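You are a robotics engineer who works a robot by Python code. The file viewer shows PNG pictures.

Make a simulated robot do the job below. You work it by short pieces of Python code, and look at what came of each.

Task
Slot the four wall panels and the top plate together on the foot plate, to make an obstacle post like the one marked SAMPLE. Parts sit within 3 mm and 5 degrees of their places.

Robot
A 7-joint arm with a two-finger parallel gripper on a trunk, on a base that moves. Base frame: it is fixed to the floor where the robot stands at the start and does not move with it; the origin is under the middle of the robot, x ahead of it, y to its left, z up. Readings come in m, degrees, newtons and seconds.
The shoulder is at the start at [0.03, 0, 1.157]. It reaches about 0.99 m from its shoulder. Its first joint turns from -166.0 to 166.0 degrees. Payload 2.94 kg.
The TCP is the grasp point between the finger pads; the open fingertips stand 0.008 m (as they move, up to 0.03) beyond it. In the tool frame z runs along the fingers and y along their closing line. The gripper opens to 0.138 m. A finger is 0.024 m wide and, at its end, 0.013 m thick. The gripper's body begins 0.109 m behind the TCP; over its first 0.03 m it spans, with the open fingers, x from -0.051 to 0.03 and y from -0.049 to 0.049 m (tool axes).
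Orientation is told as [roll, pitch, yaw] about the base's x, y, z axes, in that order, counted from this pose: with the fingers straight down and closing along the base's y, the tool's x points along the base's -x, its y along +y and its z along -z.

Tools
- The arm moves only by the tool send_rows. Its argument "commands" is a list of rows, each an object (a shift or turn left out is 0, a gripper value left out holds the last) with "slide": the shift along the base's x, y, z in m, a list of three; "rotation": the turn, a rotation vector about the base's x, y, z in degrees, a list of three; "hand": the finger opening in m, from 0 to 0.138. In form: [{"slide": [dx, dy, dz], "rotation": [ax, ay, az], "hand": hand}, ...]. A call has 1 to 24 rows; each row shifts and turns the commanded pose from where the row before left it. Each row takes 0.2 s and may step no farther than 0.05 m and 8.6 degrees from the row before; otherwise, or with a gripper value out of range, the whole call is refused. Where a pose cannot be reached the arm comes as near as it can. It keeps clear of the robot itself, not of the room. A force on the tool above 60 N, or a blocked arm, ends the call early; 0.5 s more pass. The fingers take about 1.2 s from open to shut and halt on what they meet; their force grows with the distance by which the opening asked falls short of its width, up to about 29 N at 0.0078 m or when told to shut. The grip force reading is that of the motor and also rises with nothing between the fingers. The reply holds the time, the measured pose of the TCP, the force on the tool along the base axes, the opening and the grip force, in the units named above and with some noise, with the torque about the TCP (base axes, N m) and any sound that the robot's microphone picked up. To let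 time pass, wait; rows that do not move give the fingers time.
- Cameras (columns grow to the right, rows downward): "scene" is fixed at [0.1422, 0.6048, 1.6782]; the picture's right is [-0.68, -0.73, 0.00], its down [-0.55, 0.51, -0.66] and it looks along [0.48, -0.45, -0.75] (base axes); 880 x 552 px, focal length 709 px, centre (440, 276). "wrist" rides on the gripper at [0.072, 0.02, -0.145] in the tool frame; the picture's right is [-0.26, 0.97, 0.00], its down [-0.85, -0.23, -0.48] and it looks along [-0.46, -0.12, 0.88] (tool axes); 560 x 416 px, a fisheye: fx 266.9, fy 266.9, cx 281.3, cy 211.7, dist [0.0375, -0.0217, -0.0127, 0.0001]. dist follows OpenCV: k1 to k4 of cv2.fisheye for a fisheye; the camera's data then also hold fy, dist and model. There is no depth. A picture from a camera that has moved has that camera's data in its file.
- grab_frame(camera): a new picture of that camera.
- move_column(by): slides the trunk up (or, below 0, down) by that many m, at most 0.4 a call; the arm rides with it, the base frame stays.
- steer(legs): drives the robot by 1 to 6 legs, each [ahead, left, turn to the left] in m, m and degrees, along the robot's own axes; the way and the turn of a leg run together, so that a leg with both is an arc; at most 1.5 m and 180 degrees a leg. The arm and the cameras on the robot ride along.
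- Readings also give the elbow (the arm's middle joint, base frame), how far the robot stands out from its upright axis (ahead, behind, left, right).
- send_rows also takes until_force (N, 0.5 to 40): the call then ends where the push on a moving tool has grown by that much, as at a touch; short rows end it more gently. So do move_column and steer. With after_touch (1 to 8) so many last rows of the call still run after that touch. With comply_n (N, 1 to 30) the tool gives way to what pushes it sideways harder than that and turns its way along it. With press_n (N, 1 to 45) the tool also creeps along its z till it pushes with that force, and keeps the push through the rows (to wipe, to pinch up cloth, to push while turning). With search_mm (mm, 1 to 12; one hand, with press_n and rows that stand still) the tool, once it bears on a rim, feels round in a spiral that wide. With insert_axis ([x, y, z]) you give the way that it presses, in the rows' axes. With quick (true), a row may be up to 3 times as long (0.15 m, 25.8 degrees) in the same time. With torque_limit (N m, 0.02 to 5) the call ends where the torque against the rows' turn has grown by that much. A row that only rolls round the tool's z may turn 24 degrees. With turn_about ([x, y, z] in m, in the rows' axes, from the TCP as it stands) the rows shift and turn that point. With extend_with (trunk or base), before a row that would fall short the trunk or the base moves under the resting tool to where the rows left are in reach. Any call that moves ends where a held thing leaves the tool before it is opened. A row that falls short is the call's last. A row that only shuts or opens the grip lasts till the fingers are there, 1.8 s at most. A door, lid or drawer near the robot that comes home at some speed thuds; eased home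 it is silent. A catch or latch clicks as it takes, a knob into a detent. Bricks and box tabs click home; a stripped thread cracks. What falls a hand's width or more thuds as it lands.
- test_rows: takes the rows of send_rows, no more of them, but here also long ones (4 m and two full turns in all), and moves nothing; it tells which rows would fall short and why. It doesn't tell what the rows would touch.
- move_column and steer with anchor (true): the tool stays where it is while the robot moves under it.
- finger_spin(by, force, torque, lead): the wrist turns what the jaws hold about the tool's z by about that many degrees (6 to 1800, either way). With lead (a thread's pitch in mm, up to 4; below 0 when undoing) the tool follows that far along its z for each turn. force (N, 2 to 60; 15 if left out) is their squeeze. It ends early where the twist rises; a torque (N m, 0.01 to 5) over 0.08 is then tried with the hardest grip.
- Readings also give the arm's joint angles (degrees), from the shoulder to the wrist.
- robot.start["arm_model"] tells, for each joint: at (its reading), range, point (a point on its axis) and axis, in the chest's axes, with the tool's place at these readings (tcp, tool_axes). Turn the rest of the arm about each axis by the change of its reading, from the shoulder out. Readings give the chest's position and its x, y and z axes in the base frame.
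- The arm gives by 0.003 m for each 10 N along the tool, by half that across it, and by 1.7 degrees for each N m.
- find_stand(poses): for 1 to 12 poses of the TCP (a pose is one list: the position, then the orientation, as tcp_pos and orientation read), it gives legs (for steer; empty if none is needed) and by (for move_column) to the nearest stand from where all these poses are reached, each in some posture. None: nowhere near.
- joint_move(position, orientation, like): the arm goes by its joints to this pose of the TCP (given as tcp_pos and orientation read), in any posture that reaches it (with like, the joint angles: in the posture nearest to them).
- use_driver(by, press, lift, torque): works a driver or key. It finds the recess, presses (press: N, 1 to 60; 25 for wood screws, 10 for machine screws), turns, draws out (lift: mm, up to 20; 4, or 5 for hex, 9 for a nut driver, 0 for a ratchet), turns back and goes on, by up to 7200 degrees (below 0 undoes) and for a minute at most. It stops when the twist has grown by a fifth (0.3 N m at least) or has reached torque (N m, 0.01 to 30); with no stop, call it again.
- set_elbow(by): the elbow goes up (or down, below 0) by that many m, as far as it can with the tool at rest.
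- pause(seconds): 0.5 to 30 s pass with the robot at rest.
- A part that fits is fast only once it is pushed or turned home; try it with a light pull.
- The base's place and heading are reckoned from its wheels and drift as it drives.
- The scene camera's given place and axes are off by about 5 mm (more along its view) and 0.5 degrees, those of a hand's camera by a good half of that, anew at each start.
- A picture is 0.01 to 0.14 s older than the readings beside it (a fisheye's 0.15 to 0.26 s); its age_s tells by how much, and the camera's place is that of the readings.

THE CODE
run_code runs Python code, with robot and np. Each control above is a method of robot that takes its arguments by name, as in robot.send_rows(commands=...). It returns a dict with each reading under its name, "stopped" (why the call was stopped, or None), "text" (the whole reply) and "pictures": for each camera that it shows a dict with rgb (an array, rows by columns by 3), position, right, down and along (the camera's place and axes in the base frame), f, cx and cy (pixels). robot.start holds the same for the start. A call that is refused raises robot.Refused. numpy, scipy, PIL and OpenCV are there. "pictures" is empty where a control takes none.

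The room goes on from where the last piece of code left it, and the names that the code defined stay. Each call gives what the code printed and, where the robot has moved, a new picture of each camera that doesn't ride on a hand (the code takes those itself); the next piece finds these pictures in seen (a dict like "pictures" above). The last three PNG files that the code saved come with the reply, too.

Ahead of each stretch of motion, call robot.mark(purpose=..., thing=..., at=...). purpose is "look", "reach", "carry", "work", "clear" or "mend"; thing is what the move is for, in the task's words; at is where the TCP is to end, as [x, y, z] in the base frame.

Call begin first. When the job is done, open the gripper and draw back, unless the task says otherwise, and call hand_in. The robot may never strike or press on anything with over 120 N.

Request:
begin()

```text
The code runs in /workdir/runs/start0.
time: 0.0
tcp_pos: [0.3993, -0.2432, 1.0336]
orientation: [0.1, 0.0, 0.0]
force: [-1.3, -0.2, 0.8]
moment: [0.01, 0.0, -0.01]
gripper_width: 0.138
grasp_force: 0.1
joint angles: [25.3, 17.9, -9.5, 109.2, 3.6, 53.1, -36.6]
elbow: [0.1555, -0.0649, 1.491]
trunk travel left (down, up): [-0.377, 0.077]
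robot x, y, heading: [-0.0041, -0.0, 0.1]
stands out: [0.452, 0.283, 0.283, 0.337]
chest position: [-0.0002, -0.0002, 1.1572]
chest axes: [[1.0, 0.0, 0.0], [0.0, 1.0, 0.0], [0.0, 0.0, 1.0]]
at 0 s; pictures: scene
```

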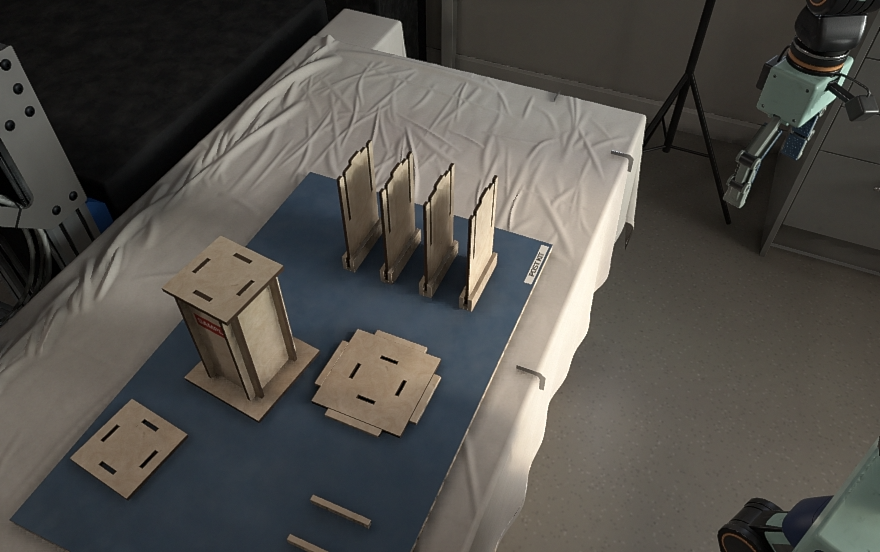

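```python
from PIL import Image
import cv2
s=robot.start
print(s.keys()); print(s['text']); print(s['arm_model'])
p=s['pictures']['scene']
print({k:v for k,v in p.items() if k!='rgb'})
def crop(img,x0,y0,x1,y1,k,name):
    im=Image.fromarray(img[y0:y1,x0:x1]).resize(((x1-x0)*k,(y1-y0)*k),Image.BICUBIC); im.save(name)
fr=[robot.grab_frame(camera='scene') for i in range(8)]
print(fr[0].keys())
avg=np.mean([f['pictures']['scene']['rgb'].astype(float) for f in fr],0).round().astype(np.uint8)
S0=avg
crop(avg,320,125,520,325,5,'a.png')
crop(avg,150,225,330,430,5,'b.png')
w=robot.grab_frame(camera='wrist')['pictures']['wrist']
print({k:v for k,v in w.items() if k!='rgb'})
Image.fromarray(w['rgb']).save('c.png')
```

```text
dict_keys(['stopped', 'text', 'time', 'tcp_pos', 'orientation', 'force', 'moment', 'gripper_width', 'grasp_force', 'joint angles', 'elbow', 'trunk travel left (down, up)', 'robot x, y, heading', 'stands out', 'chest position', 'chest axes', 'pictures', 'arm_model'])
time: 0.0
tcp_pos: [0.3993, -0.2432, 1.0336]
orientation: [0.1, 0.0, 0.0]
force: [-1.3, -0.2, 0.8]
moment: [0.01, 0.0, -0.01]
gripper_width: 0.138
grasp_force: 0.1
joint angles: [25.3, 17.9, -9.5, 109.2, 3.6, 53.1, -36.6]
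elbow: [0.1555, -0.0649, 1.491]
trunk travel left (down, up): [-0.377, 0.077]
robot x, y, heading: [-0.0041, -0.0, 0.1]
stands out: [0.452, 0.283, 0.283, 0.337]
chest position: [-0.0002, -0.0002, 1.1572]
chest axes: [[1.0, 0.0, 0.0], [0.0, 1.0, 0.0], [0.0, 0.0, 1.0]]
{'at': [25.32, 17.91, -9.53, 109.24, 3.64, 53.14, -36.59], 'range': [[-164.0, 164.0], [-84.0, 118.0], [-147.0, 147.0], [2.0, 147.0], [-164.0, 164.0], [-115.0, 115.0], [-172.0, 172.0]], 'point': [[0.03, 0.0, -0.14], [0.03, 0.0, 0.0], [0.06, -0.0142, 0.1028], [0.1567, -0.0662, 0.3322], [0.2464, -0.1301, 0.2923], [0.3993, -0.2436, 0.1495], [0.3993, -0.2436, 0.0795]], 'axis': [[0.0, 0.0, -1.0], [0.4277, 0.9039, 0.0], [0.278, -0.1315, 0.9515], [0.5642, 0.8241, -0.0509], [0.6424, -0.4769, -0.5999], [0.596, 0.803, -0.0001], [0.0, 0.0, -1.0]], 'slides': [False, False, False, False, False, False, False], 'tcp': [0.3992, -0.2436, -0.1225], 'tool_axes': [[-1.0, -0.0001, 0.0], [-0.0001, 1.0, 0.0], [0.0, 0.0, -1.0]]}
{'position': array([0.1422, 0.6048, 1.6782]), 'right': array([-0.6799, -0.7333,  0.    ]), 'down': array([-0.551 ,  0.5109, -0.6598]), 'along': array([ 0.4839, -0.4486, -0.7514]), 'f': 708.6, 'cx': 440.0, 'cy': 276.0, 'age_s': 0.023}
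dict_keys(['stopped', 'text', 'taken', 'pictures'])
{'position': array([ 0.3268, -0.2251,  1.1796]), 'right': array([ 2.600e-01,  9.656e-01, -2.000e-04]), 'down': array([ 0.849 , -0.2286,  0.4764]), 'along': array([ 0.46  , -0.124 , -0.8793]), 'f': 266.9, 'cx': 281.3, 'cy': 211.7, 'fy': 266.9, 'dist': array([ 0.0375, -0.0217, -0.0127,  0.0001]), 'model': 'fisheye', 'age_s': 0.213}
at 0 s; pictures: a.png, b.png, c.png
```

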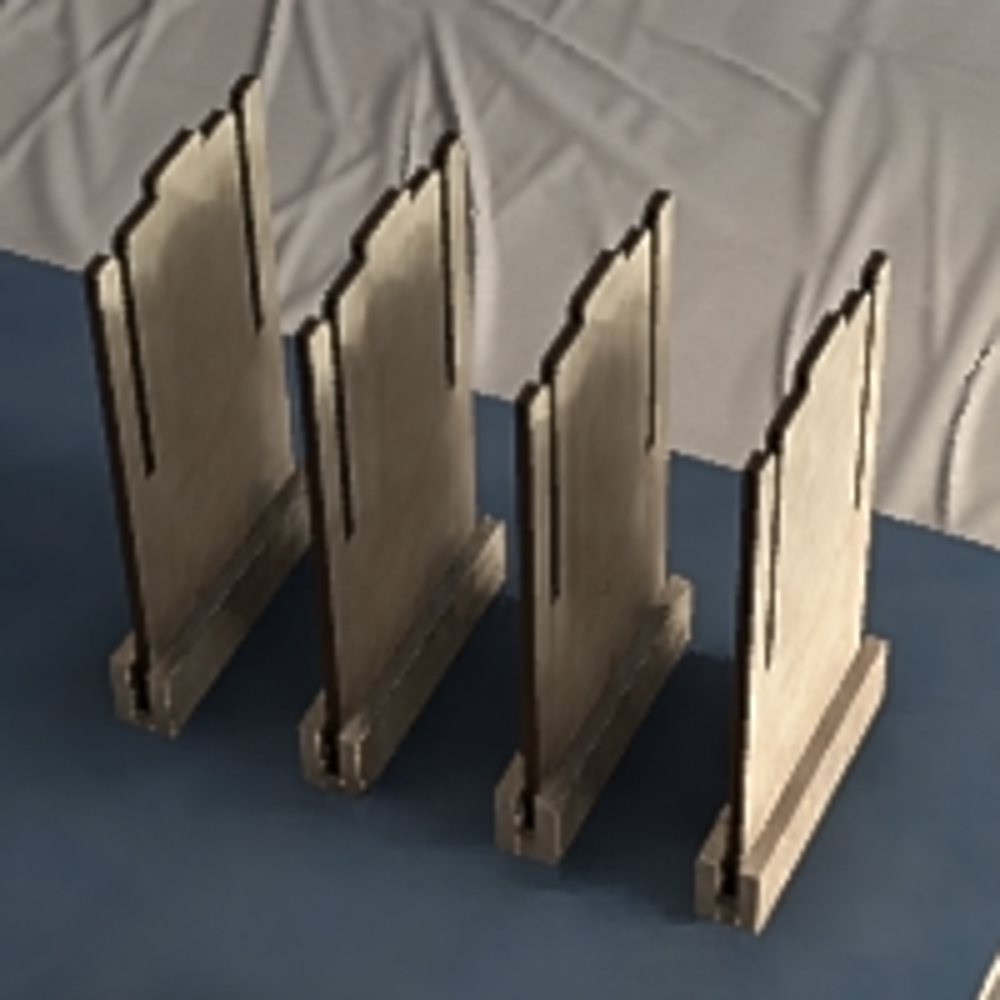

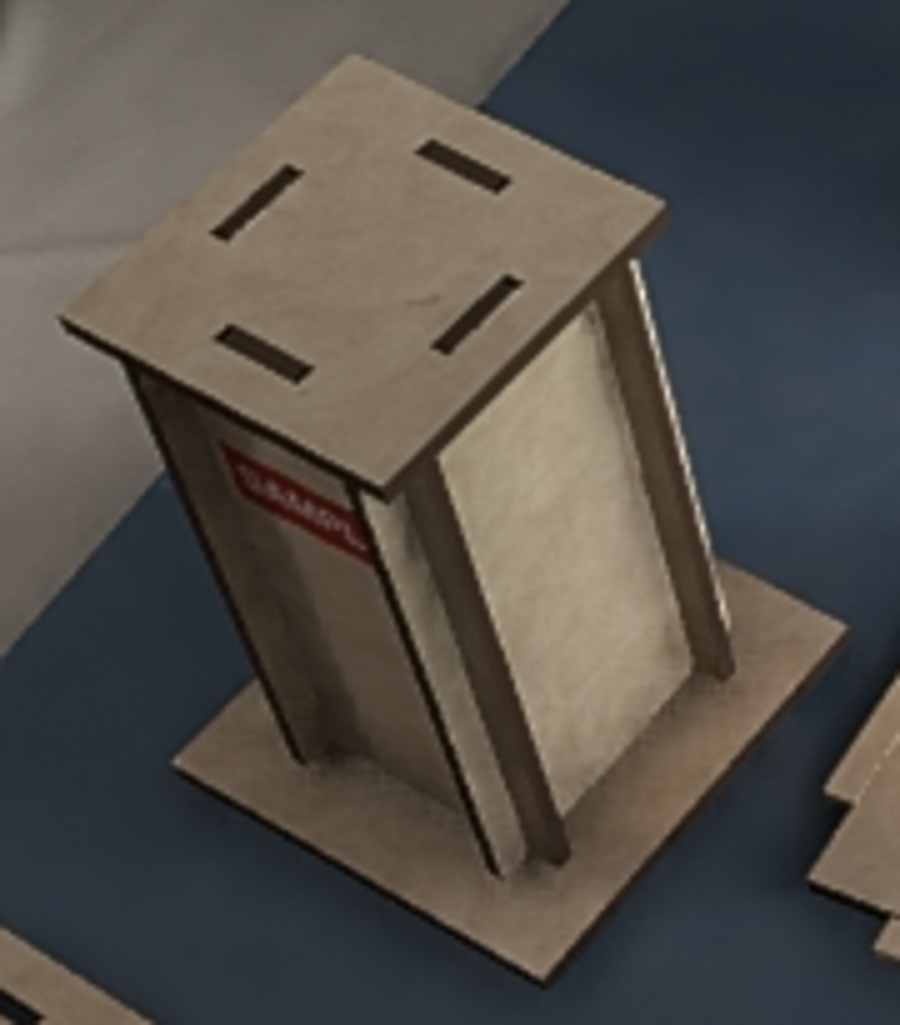

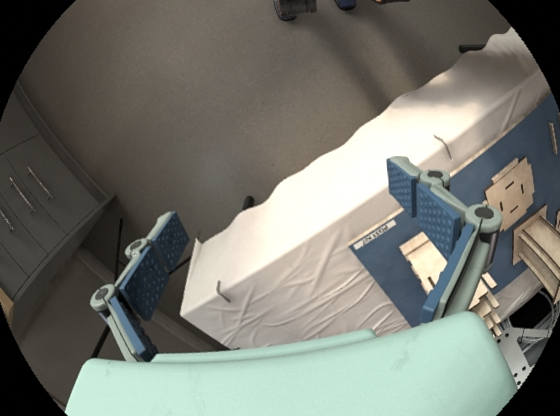

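```python
crop(avg,295,315,455,450,7,'a.png')
crop(avg,55,385,385,552,4,'b.png')
def grab(cam,n=6):
    fr=[robot.grab_frame(camera=cam)['pictures'][cam] for i in range(n)]
    p=dict(fr[-1]); p['rgb']=np.mean([f['rgb'].astype(float) for f in fr],0).round().astype(np.uint8)
    for k in ['position','right','down','along']: p[k]=np.mean([f[k] for f in fr],0)
    return p
W0=grab('wrist'); SC0=grab('scene',12)
crop(W0['rgb'],380,110,560,350,5,'c.png')
```

```text
at 0 s; pictures: a.png, b.png, c.png
```

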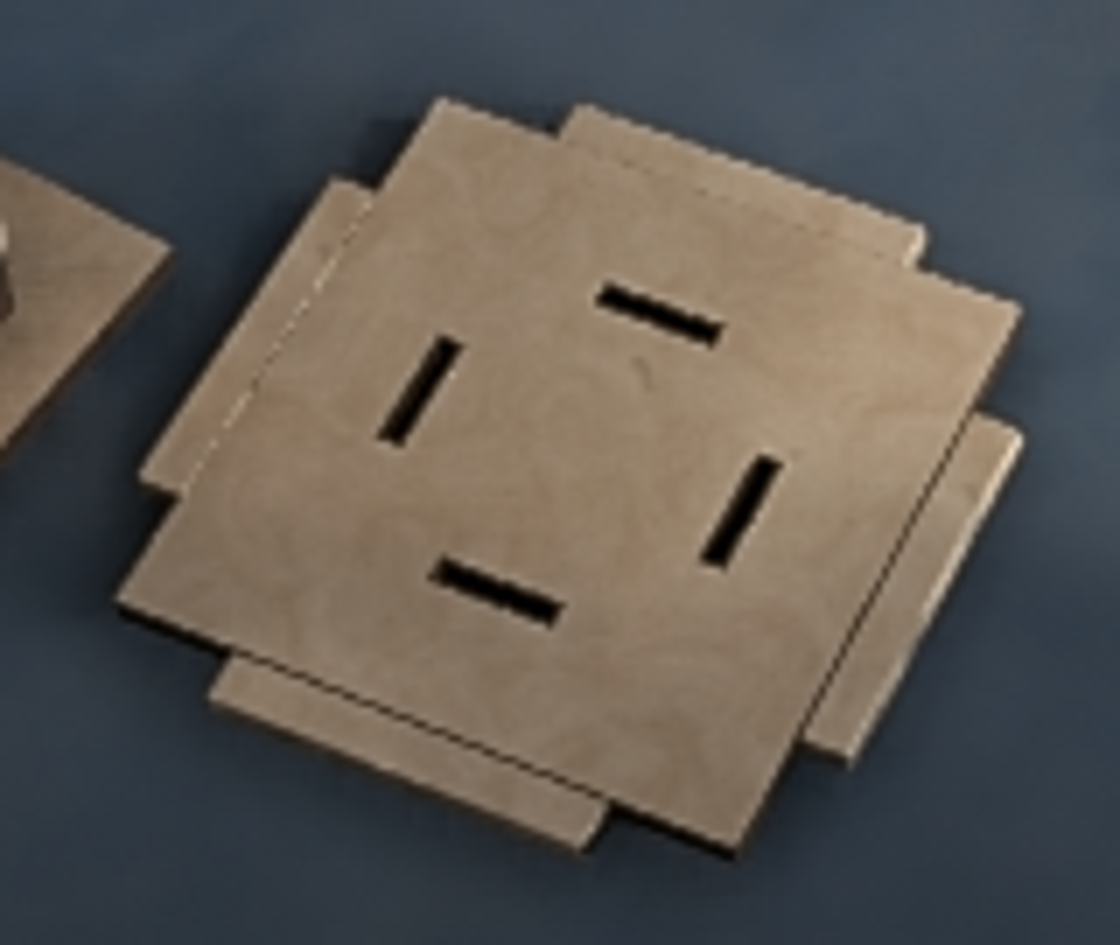

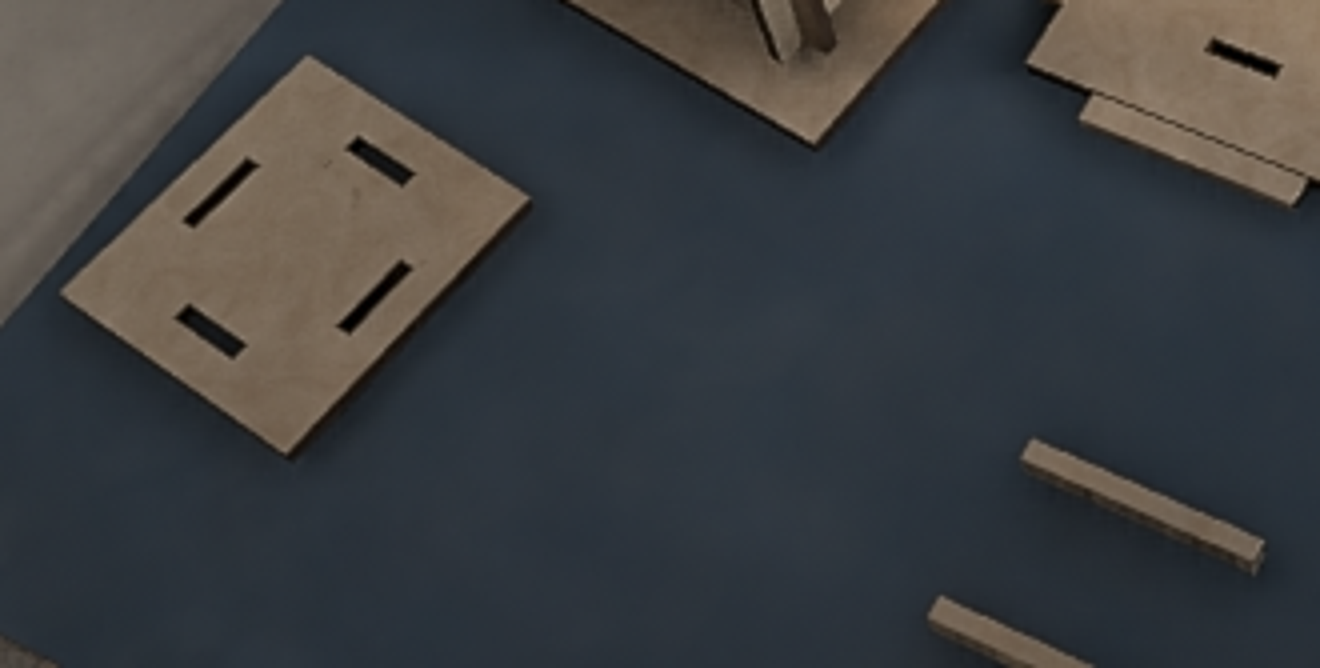

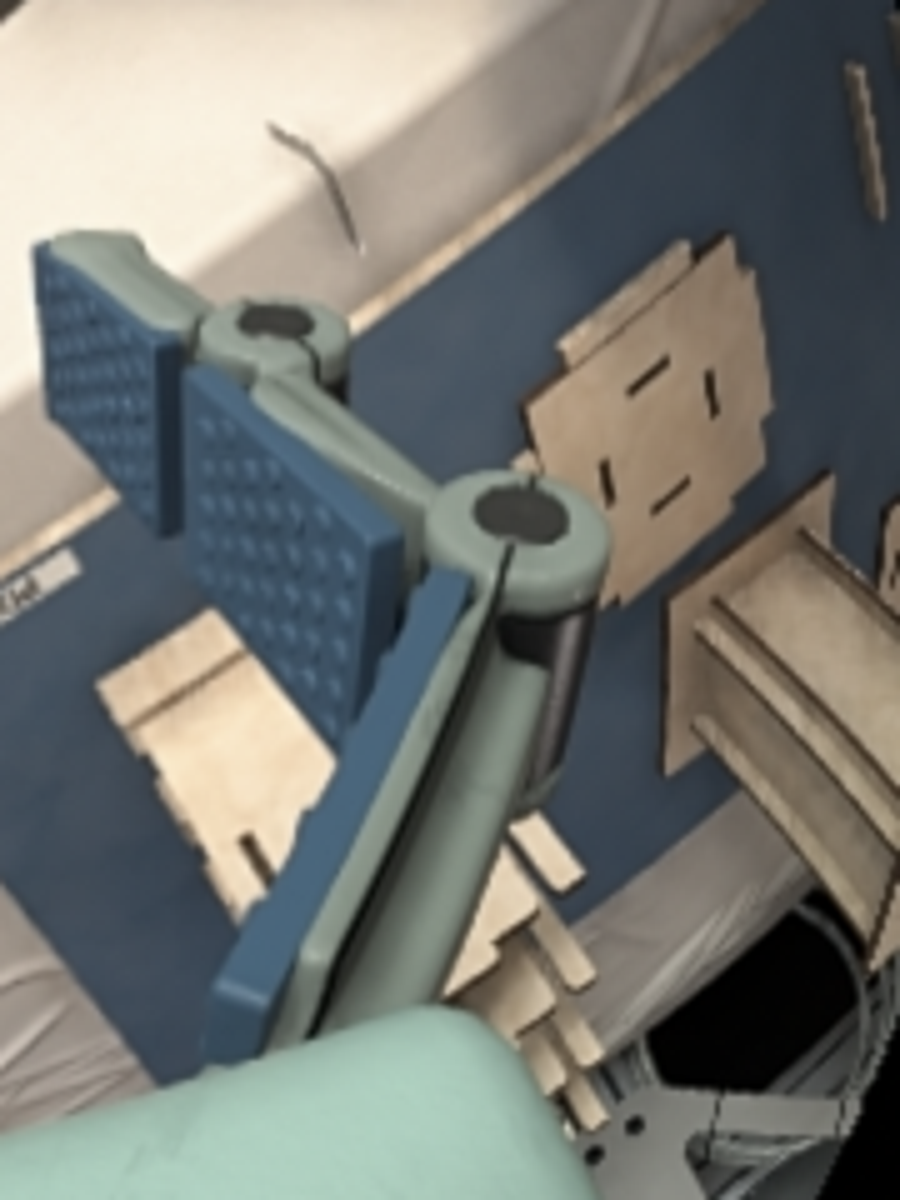

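```python
from scipy.spatial.transform import Rotation as Rot
from scipy.optimize import least_squares
np.set_printoptions(precision=4,suppress=True,linewidth=160)
def Rc(p):
    M=np.stack([p['right'],p['down'],p['along']],1); U,_,V=np.linalg.svd(M); return U@V
def ray(p,uv):
    u,v=uv
    if p.get('model')=='fisheye':
        x=(u-p['cx'])/p['f']; y=(v-p['cy'])/p['fy']; td=np.hypot(x,y); t=td; k=p['dist']
        for i in range(30):
            f=t*(1+k[0]*t**2+k[1]*t**4+k[2]*t**6+k[3]*t**8)-td
            t-=f/(1+3*k[0]*t**2+5*k[1]*t**4+7*k[2]*t**6+9*k[3]*t**8)
        d=np.array([np.sin(t)*x/td,np.sin(t)*y/td,np.cos(t)])
    else:
        d=np.array([(u-p['cx'])/p['f'],(v-p['cy'])/p['f'],1]); d/=np.linalg.norm(d)
    return np.array(p['position']),Rc(p)@d
def proj(p,X):
    X=np.atleast_2d(X); c=(X-p['position'])@Rc(p)
    if p.get('model')=='fisheye':
        r=np.hypot(c[:,0],c[:,1])+1e-12; t=np.arctan2(r,c[:,2]); k=p['dist']
        td=t*(1+k[0]*t**2+k[1]*t**4+k[2]*t**6+k[3]*t**8)
        return np.stack([p['cx']+p['f']*td*c[:,0]/r,p['cy']+p['fy']*td*c[:,1]/r],1)
    return np.stack([p['cx']+p['f']*c[:,0]/c[:,2],p['cy']+p['f']*c[:,1]/c[:,2]],1)
def onz(p,uv,z):
    o,d=ray(p,uv); return o+d*(z-o[2])/d[2]
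def tri(obs):
    A=np.zeros((3,3));b=np.zeros(3)
    rs=[ray(p,uv) for p,uv in obs]
    for o,d in rs:
        M=np.eye(3)-np.outer(d,d);A+=M;b+=M@o
    X=np.linalg.solve(A,b)
    return X,[round(float(np.linalg.norm(np.cross(X-o,d))),4) for o,d in rs]
def un(x0,y0,k): return lambda u,v:(x0+u/k-0.5,y0+v/k-0.5)
a=un(295,315,7); c=un(380,110,5)
for s_,w_ in [((742,511),(648,377)),((497,592),(712,393)),((420,391),(671,496)),((660,314),(606,482)),((738,848),(728,236)),((1022,308),(526,408))]:
    print(tri([(SC0,a(*s_)),(W0,c(*w_))]))
```

```text
(array([0.6248, 0.2433, 0.736 ]), [0.003, 0.003])
(array([0.6448, 0.2967, 0.7369]), [0.0026, 0.0026])
(array([0.6983, 0.276 , 0.7362]), [0.0029, 0.0029])
(array([0.6772, 0.2225, 0.7357]), [0.0024, 0.0024])
(array([0.5628, 0.2982, 0.735 ]), [0.0031, 0.0031])
(array([0.6225, 0.1604, 0.7358]), [0.003, 0.003])
at 0 s; pictures: none, as the robot has not moved
```

```python
zf=0.736
print('foot corners');
F=[onz(SC0,a(*q),zf) for q in [(441,97),(1022,308),(738,848),(117,599)]]
for i in range(4): print(F[i],np.linalg.norm(F[i]-F[i-1]),np.degrees(np.arctan2(*(F[i]-F[i-1])[1::-1])))
print('slots')
for sl in [[(609,282),(725,324),(713,348),(595,303)],[(442,336),(464,344),(399,447),(375,438)],[(761,454),(784,463),(723,570),(699,561)],[(443,557),(566,605),(553,628),(428,578)]]:
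    P=[onz(SC0,a(*q),zf) for q in sl]; print(np.mean(P,0),[round(np.linalg.norm(P[i]-P[i-1]),4) for i in range(4)])
b=un(55,385,4)
print('top plate')
for z in (0.736,0.75,0.76):
    T=[onz(SC0,b(*q),z) for q in [(307,55),(531,199),(288,454),(61,292)]]
    print(z,np.mean(T,0),[round(np.linalg.norm(T[i]-T[i-1]),4) for i in range(4)],[round(np.degrees(np.arctan2(*(T[i]-T[i-1])[1::-1])),1) for i in range(4)])
    Q=[onz(SC0,b(*q),z) for q in [(380,161),(374,297),(211,332),(221,192)]]; print(np.linalg.norm(Q[0]-Q[2]),np.linalg.norm(Q[1]-Q[3]))
print('battens')
for z in (0.74,0.745):
  for q in [(1032,438),(1021,457),(1265,541),(1256,560),(940,596),(928,615)]: print(z,onz(SC0,b(*q),z))
print(onz(SC0,b(1256,575),0.73))
sm=un(150,225,5)
print('sample')
B=[onz(SC0,sm(*q),zf) for q in [(173,763),(545,982),(848,626)]]
print(B,np.linalg.norm(B[0]-B[1]),np.linalg.norm(B[2]-B[1]),(B[0]+B[2])/2)
for z in (0.92,0.93,0.94,0.95):
    T=[onz(SC0,sm(*q),z) for q in [(354,54),(667,203),(384,488),(59,317)]]
    print(z,np.mean(T,0),[round(np.linalg.norm(T[i]-T[i-1]),4) for i in range(4)])
    Q=[onz(SC0,sm(*q),z) for q in [(463,166),(477,314),(264,354),(257,203)]]; print(np.linalg.norm(Q[0]-Q[2]),np.linalg.norm(Q[1]-Q[3]))
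pn=un(320,125,5)
print('panels')
for n_,f_,b_ in [((92,268),(252,76),(143,728)),((305,327),(453,132),(331,786)),((526,390),(665,192),(527,855)),((755,460),(880,253),(728,925))]:
    print('base',onz(SC0,pn(*b_),0.73))
    for z in (0.93,0.94,0.95):
        N=onz(SC0,pn(*n_),z);Fq=onz(SC0,pn(*f_),z);print('  ',N,Fq,np.linalg.norm(N-Fq),np.degrees(np.arctan2(*(N-Fq)[1::-1])))
print('mat',[onz(SC0,q,0.73) for q in [(310,172),(552,243),(413,550),(10,520)]])
print('table',[onz(SC0,q,0.725) for q in [(645,115),(530,370),(460,550)]])
```

```text
foot corners
[0.7572 0.2215 0.736 ] 0.15015610153758477 -66.56706536790765
[0.6191 0.1615 0.736 ] 0.15057593862335206 -156.51723293494993
[0.559  0.2991 0.736 ] 0.15010869260785817 113.60439584037957
[0.6975 0.3593 0.736 ] 0.1510251967938183 23.500859783741504
slots
[0.6742 0.2235 0.736 ] [np.float64(0.0065), np.float64(0.0296), np.float64(0.007), np.float64(0.0302)]
[0.6951 0.2768 0.736 ] [np.float64(0.0304), np.float64(0.0056), np.float64(0.0304), np.float64(0.0061)]
[0.6214 0.2443 0.736 ] [np.float64(0.0306), np.float64(0.0057), np.float64(0.0305), np.float64(0.0059)]
[0.6423 0.2971 0.736 ] [np.float64(0.0061), np.float64(0.0304), np.float64(0.0063), np.float64(0.0309)]
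top plate
0.736 [0.8159 0.6001 0.736 ] [np.float64(0.1159), np.float64(0.1179), np.float64(0.1159), np.float64(0.117)] [np.float64(-74.2), np.float64(-164.3), np.float64(105.3), np.float64(15.7)]
0.08043984645542174 0.08018436277166367
0.75 [0.8059 0.6002 0.75  ] [np.float64(0.1142), np.float64(0.1161), np.float64(0.1142), np.float64(0.1153)] [np.float64(-74.2), np.float64(-164.3), np.float64(105.3), np.float64(15.7)]
0.07924460356603959 0.07899291607371922
0.76 [0.7988 0.6002 0.76  ] [np.float64(0.113), np.float64(0.1149), np.float64(0.1129), np.float64(0.114)] [np.float64(-74.2), np.float64(-164.3), np.float64(105.3), np.float64(15.7)]
0.07839085864505232 0.07814188271804476
battens
0.74 [0.5715 0.448  0.74  ]
0.74 [0.5685 0.4549 0.74  ]
0.74 [0.4882 0.4119 0.74  ]
0.74 [0.4851 0.4182 0.74  ]
0.74 [0.5474 0.5033 0.74  ]
0.74 [0.5448 0.5099 0.74  ]
0.745 [0.5692 0.4489 0.745 ]
0.745 [0.5662 0.4557 0.745 ]
0.745 [0.4863 0.4129 0.745 ]
0.745 [0.4833 0.4192 0.745 ]
0.745 [0.5452 0.5039 0.745 ]
0.745 [0.5426 0.5104 0.745 ]
[0.4848 0.4195 0.73  ]
sample
[array([0.8674, 0.4812, 0.736 ]), array([0.7219, 0.4386, 0.736 ]), array([0.7656, 0.2942, 0.736 ])] 0.15157009191576332 0.15092797701738161 [0.8165 0.3877 0.736 ]
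0.92 [0.8399 0.379  0.92  ] [np.float64(0.1204), np.float64(0.1191), np.float64(0.1203), np.float64(0.1196)]
0.08278561091871993 0.08265610320875423
0.93 [0.8307 0.382  0.93  ] [np.float64(0.1188), np.float64(0.1175), np.float64(0.1187), np.float64(0.118)]
0.08169374055577196 0.08156594094010804
0.94 [0.8215 0.385  0.94  ] [np.float64(0.1172), np.float64(0.1159), np.float64(0.1171), np.float64(0.1165)]
0.08060187019282387 0.08047577867146187
0.95 [0.8123 0.388  0.95  ] [np.float64(0.1157), np.float64(0.1144), np.float64(0.1155), np.float64(0.1149)]
0.07950999982987585 0.07938561640281569
panels
base [0.8752 0.15   0.73  ]
   [0.8878 0.1362 0.93  ] [0.9295 0.0365 0.93  ] 0.10804084464480287 112.69206505907265
   [0.8778 0.1424 0.94  ] [0.919  0.0441 0.94  ] 0.10659683442501136 112.69206505907266
   [0.8679 0.1487 0.95  ] [0.9084 0.0517 0.95  ] 0.10515282420521976 112.69206505907262
base [0.8082 0.1182 0.73  ]
   [0.8198 0.1042 0.93  ] [0.8608 0.0063 0.93  ] 0.10611614790481645 112.74378253230458
   [0.8108 0.1109 0.94  ] [0.8512 0.0143 0.94  ] 0.10469786204669274 112.7437825323045
   [0.8017 0.1176 0.95  ] [0.8416 0.0223 0.95  ] 0.103279576188569 112.74378253230454
base [0.7376 0.0886 0.73  ]
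   [0.751  0.0726 0.93  ] [ 0.7905 -0.0241  0.93  ] 0.10450778084564158 112.21570501120537
   [0.7428 0.0798 0.94  ] [ 0.7818 -0.0157  0.94  ] 0.10311099147320588 112.21570501120533
   [0.7347 0.0869 0.95  ] [ 0.7732 -0.0073  0.95  ] 0.10171420210077033 112.21570501120532
base [0.6677 0.0591 0.73  ]
   [0.6806 0.0425 0.93  ] [ 0.7215 -0.0539  0.93  ] 0.10470318960176073 112.99866853287318
   [0.6734 0.05   0.94  ] [ 0.7138 -0.0451  0.94  ] 0.10330378851111983 112.9986685328731
   [0.6662 0.0575 0.95  ] [ 0.7061 -0.0363  0.95  ] 0.10190438742047878 112.99866853287314
mat [array([1.141 , 0.0412, 0.73  ]), array([ 0.6712, -0.1692,  0.73  ]), array([0.4217, 0.3946, 0.73  ]), array([0.827 , 0.7718, 0.73  ])]
table [array([ 0.7957, -0.6262,  0.725 ]), array([0.5108, 0.0663, 0.725 ]), array([0.3805, 0.3475, 0.725 ])]
at 0 s; pictures: none, as the robot has not moved
```

```python
TH=np.radians(23.5); O=np.array([0.6582,0.2604,0]); U=np.array([np.cos(TH),np.sin(TH),0]); V=np.array([-np.sin(TH),np.cos(TH),0]); Z=np.array([0,0,1.])
def T2B(u,v,z): return O+u*U+v*V+z*Z
def B2T(X): X=np.array(X)-O; return np.array([X@U,X@V,X@Z]).T
print('feet',[B2T(onz(W0,q,0.03)) for q in [(250,197),(460,48)]])
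print('table edge',[B2T(onz(SC0,q,0.725)) for q in [(645,115),(541,372),(470,550),(345,10),(200,160),(20,350)]])
print('mat',[B2T(onz(SC0,q,0.73)) for q in [(310,172),(552,243),(413,550),(10,520)]])
for z in (0.4,0.5,0.55):print('hem',z,[B2T(onz(SC0,q,z))[:2] for q in [(590,330),(545,450),(515,520),(612,260)]],[B2T(onz(W0,q,z))[:2] for q in [(205,240),(300,170),(400,98),(480,55)]])
print('wheel',onz(SC0,(748,530),0.08),onz(W0,(295,8),0.08))
crop(SC0['rgb'],680,0,880,230,4,'a.png')
g=(255*(SC0['rgb']/255.)**0.55).astype(np.uint8); Image.fromarray(g).resize((1760,1104),Image.BICUBIC).save('b.png')
am=robot.start['arm_model']
AT=np.array(am['at']);PT=np.array(am['point']);AX=np.array(am['axis']);AX/=np.linalg.norm(AX,axis=1)[:,None];RG=np.array(am['range'])
def fk(q):
    R=np.eye(3);t=np.zeros(3);pts=[]
    for i in range(7):
        Ri=Rot.from_rotvec(AX[i]*np.radians(q[i]-AT[i])).as_matrix()
        pts.append(R@PT[i]+t)
        t=R@(PT[i]-Ri@PT[i])+t; R=R@Ri
    return R@np.array(am['tcp'])+t,R@np.array(am['tool_axes']).T,np.array(pts)
print(fk(np.zeros(7)))
```

```text
feet [array([-0.1664, -0.7687,  0.03  ]), array([-0.1694,  0.4877,  0.03  ])]
table edge [array([-0.2275, -0.8679,  0.725 ]), array([-0.2299, -0.1227,  0.725 ]), array([-0.2322,  0.1852,  0.725 ]), array([ 0.6119, -1.0091,  0.725 ]), array([ 0.5893, -0.3393,  0.725 ]), array([0.5661, 0.1793, 0.725 ])]
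mat [array([ 0.3553, -0.3935,  0.73  ]), array([-0.1594, -0.3992,  0.73  ]), array([-0.1634,  0.2174,  0.73  ]), array([0.3587, 0.4017, 0.73  ])]
hem 0.4 [array([-0.2594, -0.4938]), array([-0.2588, -0.1708]), array([-0.2522, -0.0137]), array([-0.2502, -0.7233])] [array([-0.2487, -0.8661]), array([-0.2458, -0.4401]), array([-0.2482, -0.0588]), array([-0.2182,  0.3008])]
hem 0.5 [array([-0.2653, -0.4144]), array([-0.2648, -0.1166]), array([-0.2587,  0.0282]), array([-0.2569, -0.6259])] [array([-0.2806, -0.7952]), array([-0.2781, -0.4238]), array([-0.2802, -0.0914]), array([-0.2541,  0.2221])]
hem 0.55 [array([-0.2683, -0.3746]), array([-0.2678, -0.0896]), array([-0.262 ,  0.0491]), array([-0.2603, -0.5772])] [array([-0.2966, -0.7597]), array([-0.2943, -0.4157]), array([-0.2962, -0.1077]), array([-0.272 ,  0.1827])]
wheel [ 0.1274 -0.3403  0.08  ] [ 0.06   -0.0992  0.08  ]
(array([0.0301, 0.    , 0.9821]), array([[ 1.    , -0.    , -0.    ],
       [ 0.    ,  1.    ,  0.0001],
       [ 0.    , -0.0001,  1.    ]]), array([[ 0.03  ,  0.    , -0.14  ],
       [ 0.03  ,  0.    ,  0.    ],
       [ 0.03  , -0.    ,  0.108 ],
       [ 0.0642,  0.    ,  0.36  ],
       [ 0.03  ,  0.    ,  0.4721],
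       [ 0.03  , -0.    ,  0.7101],
       [ 0.03  ,  0.    ,  0.7801]]))
at 0 s; pictures: a.png, b.png
```

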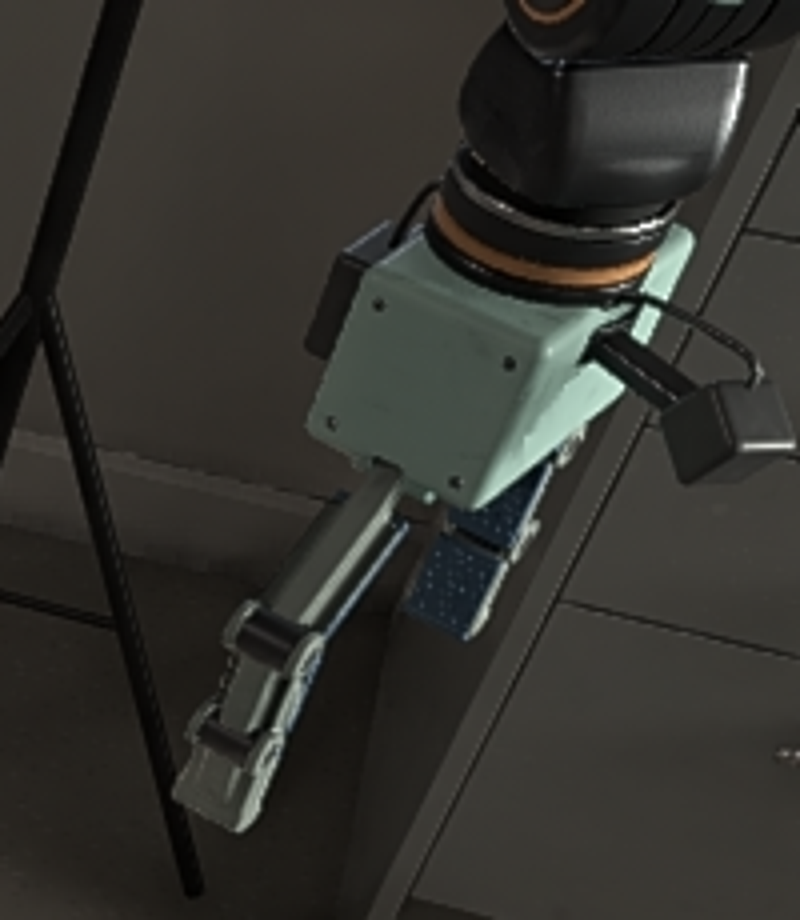

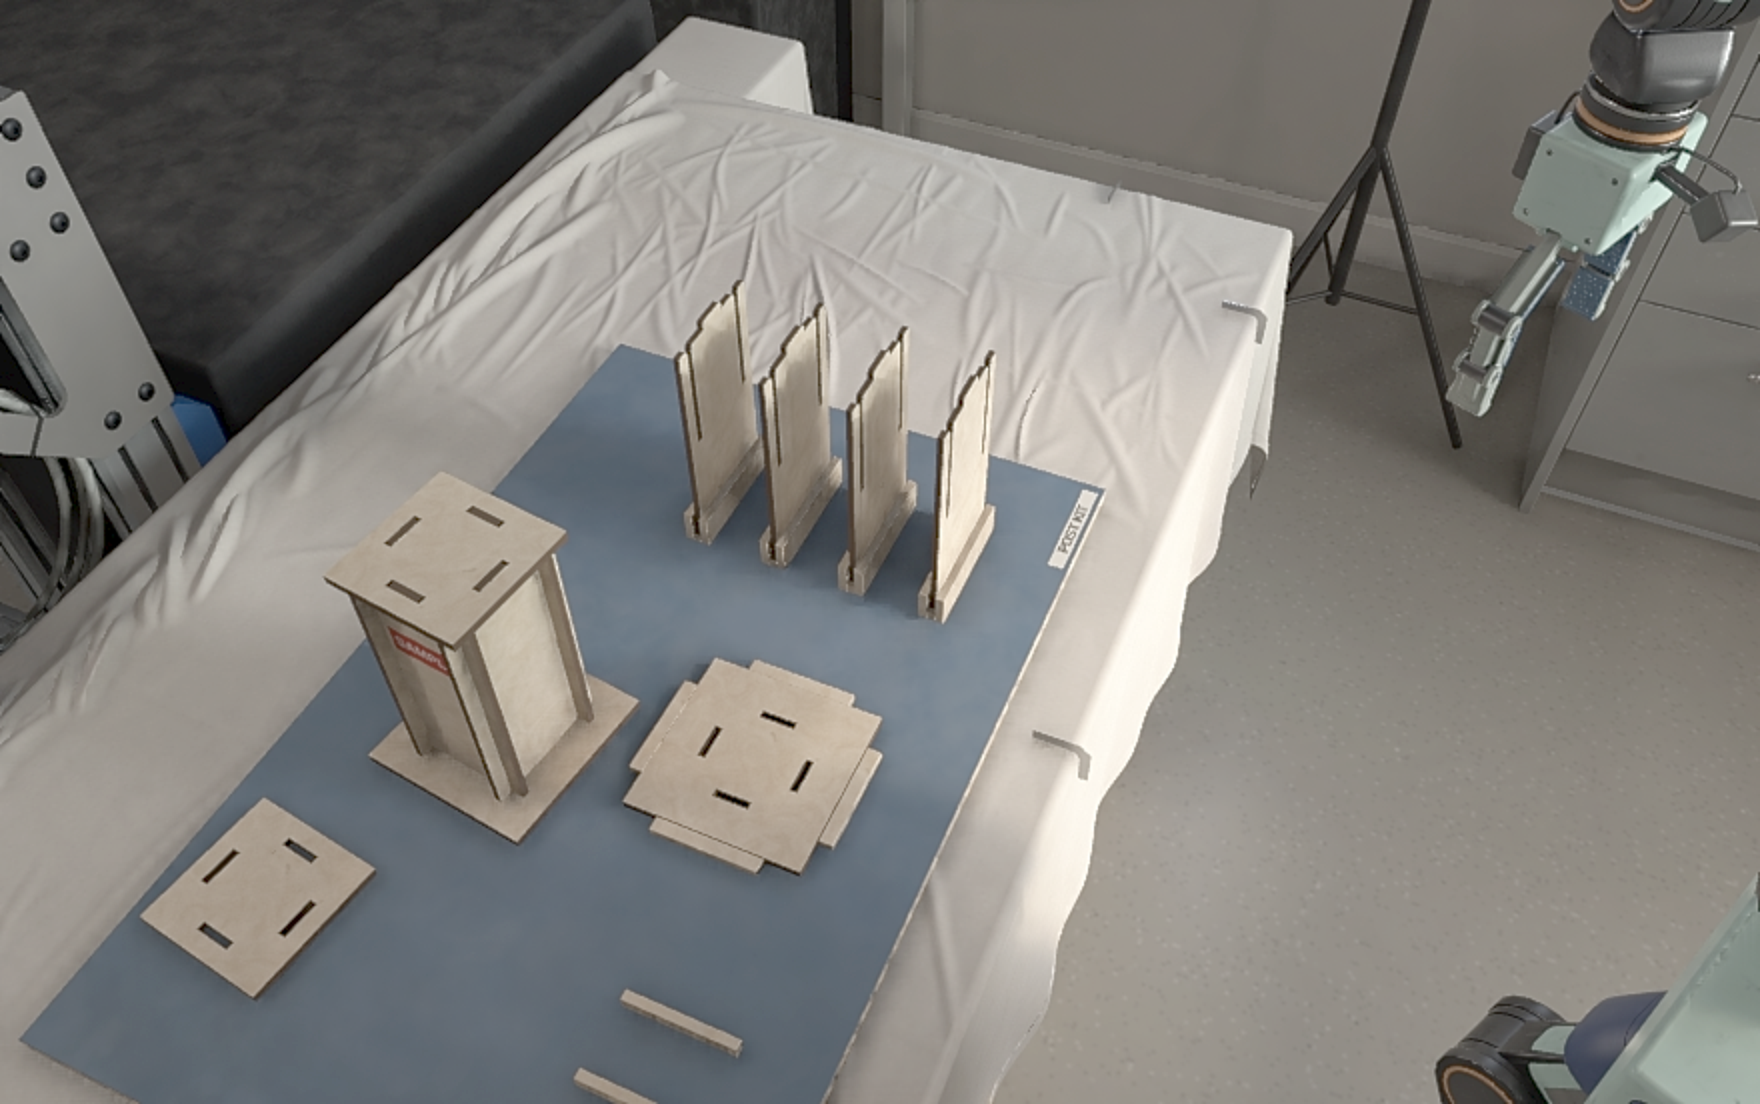

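```python
print(tri([(SC0,(752,525)),(W0,(297,5))]))
for z in (0.2,0.3,0.4,0.6,0.8,1.0): print(z,onz(SC0,(880,437),z),onz(SC0,(805,550),z))
def Rtool(zv,xv):
    zv=np.array(zv,float);zv/=np.linalg.norm(zv);xv=np.array(xv,float);xv=xv-zv*(xv@zv);xv/=np.linalg.norm(xv)
    return np.stack([xv,np.cross(zv,xv),zv],1)
R0=np.diag([-1.,1,-1])
def rpy2R(o): return Rot.from_euler('xyz',o,degrees=True).as_matrix()@R0
def R2rpy(R): return Rot.from_matrix(R@R0.T).as_euler('xyz',degrees=True)
def jac(q):
    p,R,_=fk(q);J=np.zeros((6,7))
    for i in range(7):
        d=q.copy();d[i]+=0.01;p2,R2,_=fk(d)
        J[:3,i]=(p2-p)/np.radians(0.01);J[3:,i]=Rot.from_matrix(R2@R.T).as_rotvec()/np.radians(0.01)
    return J
def ik(q,p,R,n=6):
    q=q.copy()
    for i in range(n):
        p1,R1,_=fk(q);e=np.r_[p-p1,Rot.from_matrix(R@R1.T).as_rotvec()]
        J=jac(q);q+=np.degrees(J.T@np.linalg.solve(J@J.T+1e-4*np.eye(6),e))
    return q,np.linalg.norm(e)
def sim(q,poses,chest):
    for nm,p,R in poses:
        p=np.array(p)-chest;p0,Rq,_=fk(q);rv=Rot.from_matrix(R@Rq.T).as_rotvec()
        for t in np.linspace(0,1,9)[1:]:
            q,e=ik(q,p0+(p-p0)*t,Rot.from_rotvec(rv*t).as_matrix()@Rq,3)
        print(nm,q.round(0),round(e,4),'elbow',(fk(q)[2][3]+chest).round(2),'LIMIT' if ((q<RG[:,0])|(q>RG[:,1])).any() else '')
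    return q
Rd=Rtool([0,0,-1],[0,-1,0]);Rs=Rtool([0,1,0],[0,0,-1]);Rp=Rtool([1,0,0],[0,0,1])
for sg in (1,-1):
  Rm=Rtool([1,1,0],[sg,-sg,0])
  poses=[('P4',(0.151,-0.246,0.98),Rd),('foot',(0.04,0,0.98),Rd),('mid',(-0.072,-0.36,1.0),Rtool([0,1,-1],[0,-1,-1])),('side1',(-0.072,-0.36,0.85),Rs),('side2',(0.003,-0.36,0.85),Rs),('up',(0.003,-0.32,0.95),Rs),('roll',(-0.07,-0.2,1.04),Rm),('above',(-0.075,0.04,1.04),Rp),('in',(-0.075,0.04,0.825),Rp),('in',(-0.075,-0.04,0.825),Rp)]
  sim(AT.copy(),poses,np.array([-0.54,-0.35,1.157]));print()
```

```text
(array([ 0.1359, -0.1353,  0.445 ]), [0.0055, 0.0055])
0.2 [ 0.0381 -0.6873  0.2   ] [ 0.0256 -0.3186  0.2   ]
0.3 [ 0.0451 -0.5999  0.3   ] [ 0.0335 -0.2561  0.3   ]
0.4 [ 0.0522 -0.5125  0.4   ] [ 0.0414 -0.1937  0.4   ]
0.6 [ 0.0662 -0.3377  0.6   ] [ 0.0571 -0.0687  0.6   ]
0.8 [ 0.0803 -0.1628  0.8   ] [0.0729 0.0562 0.8   ]
1.0 [0.0944 0.012  1.    ] [0.0887 0.1811 1.    ]
P4 [ -3.  59.  15.  48. -13.  74. -76.] 0.0003 elbow [-0.19 -0.32  1.32] 
foot [-25.  55.  15.  56. -13.  71. -51.] 0.0 elbow [-0.23 -0.21  1.34] 
mid [  56.   41.   41.  106.   20.   59. -122.] 0.0003 elbow [-0.35 -0.55  1.41] 
side1 [  59.   93.   38.   75.   23.   83. -141.] 0.0 elbow [-0.3  -0.64  1.11] 
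side2 [  49.   98.   41.   55.   25.   90. -134.] 0.0 elbow [-0.26 -0.6   1.08] 
up [  53.   84.   45.   75.   29.   80. -131.] 0.0 elbow [-0.27 -0.62  1.17] 
roll [  89.  115.   71.  145.    9.  -16. -220.] 0.0003 elbow [-0.47 -0.67  0.99] LIMIT
above [  -8.  106.   82.  115.  -17. -125. -269.] 0.0002 elbow [-0.17 -0.27  1.05] LIMIT
in [ -11.  122.   66.   93.  -27. -115. -250.] 0.0 elbow [-0.22 -0.26  0.95] LIMIT
in [   2.  120.   56.  106.  -30. -118. -248.] 0.0 elbow [-0.21 -0.33  0.96] LIMIT

P4 [ -3.  59.  15.  48. -13.  74. -76.] 0.0003 elbow [-0.19 -0.32  1.32] 
foot [-25.  55.  15.  56. -13.  71. -51.] 0.0 elbow [-0.23 -0.21  1.34] 
mid [  56.   41.   41.  106.   20.   59. -122.] 0.0003 elbow [-0.35 -0.55  1.41] 
side1 [  59.   93.   38.   75.   23.   83. -141.] 0.0 elbow [-0.3  -0.64  1.11] 
side2 [  49.   98.   41.   55.   25.   90. -134.] 0.0 elbow [-0.26 -0.6   1.08] 
up [  53.   84.   45.   75.   29.   80. -131.] 0.0 elbow [-0.27 -0.62  1.17] 
roll [  74.   82.   60.  145.  123.   37. -138.] 0.0004 elbow [-0.38 -0.69  1.19] 
above [ -14.  144.  112.  115.  123.  100. -123.] 0.0002 elbow [-0.3  -0.27  0.87] LIMIT
in [ -3. 159.  98.  93. 111.  86. -96.] 0.0 elbow [-0.38 -0.31  0.82] LIMIT
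in [ 35. 160.  66. 106. 109.  83. -97.] 0.0 elbow [-0.4  -0.39  0.81] LIMIT
at 0 s; pictures: none, as the robot has not moved
```

```python
print('tripod,cabinet',onz(SC0,(727,222),0),onz(SC0,(762,255),0),onz(SC0,(880,278),0))
goal=T2B(-0.535,-0.35,0); th=np.radians(23.4)
d=goal[:2]-np.array([-0.0041,0])
ang=th/2+np.radians(0.1)
leg=np.array([[np.cos(ang),np.sin(ang)],[-np.sin(ang),np.cos(ang)]])@d/(np.sin(th/2)/(th/2))
print(goal,leg)
robot.mark(purpose='reach',thing='wall panel',at=T2B(-0.535+0.403,-0.35-0.244,1.034).round(3).tolist())
r=robot.steer(legs=[[float(leg[0]),float(leg[1]),23.4]])
print(r['text'])
W1=grab('wrist'); W1['r']=r
Image.fromarray(W1['rgb']).resize((1680,1248),Image.BICUBIC).save('a.png')
```

```text
tripod,cabinet [ 0.7418 -1.273  -0.    ] [ 0.5807 -1.2227  0.    ] [ 0.2762 -1.4058 -0.    ]
[ 0.3071 -0.2739  0.    ] [ 0.2504 -0.3341]
time: 3.6
tcp_pos: [0.7748, -0.3408, 1.0352]
orientation: [0.0, -0.1, 22.9]
force: [0.6, -0.1, 0.6]
moment: [0.01, 0.01, 0.01]
gripper_width: 0.138
grasp_force: 0.1
joint angles: [25.3, 17.9, -9.5, 109.2, 3.6, 53.1, -36.6]
elbow: [0.481, -0.2709, 1.4872]
trunk travel left (down, up): [-0.377, 0.077]
robot x, y, heading: [0.3141, -0.2704, 22.5]
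stands out: [0.452, 0.283, 0.283, 0.337]
chest position: [0.3109, -0.2705, 1.1556]
chest axes: [[0.9214, 0.3886, -0.0001], [-0.3886, 0.9214, 0.0002], [0.0002, -0.0001, 1.0]]
at 4 s; pictures: scene, a.png
```

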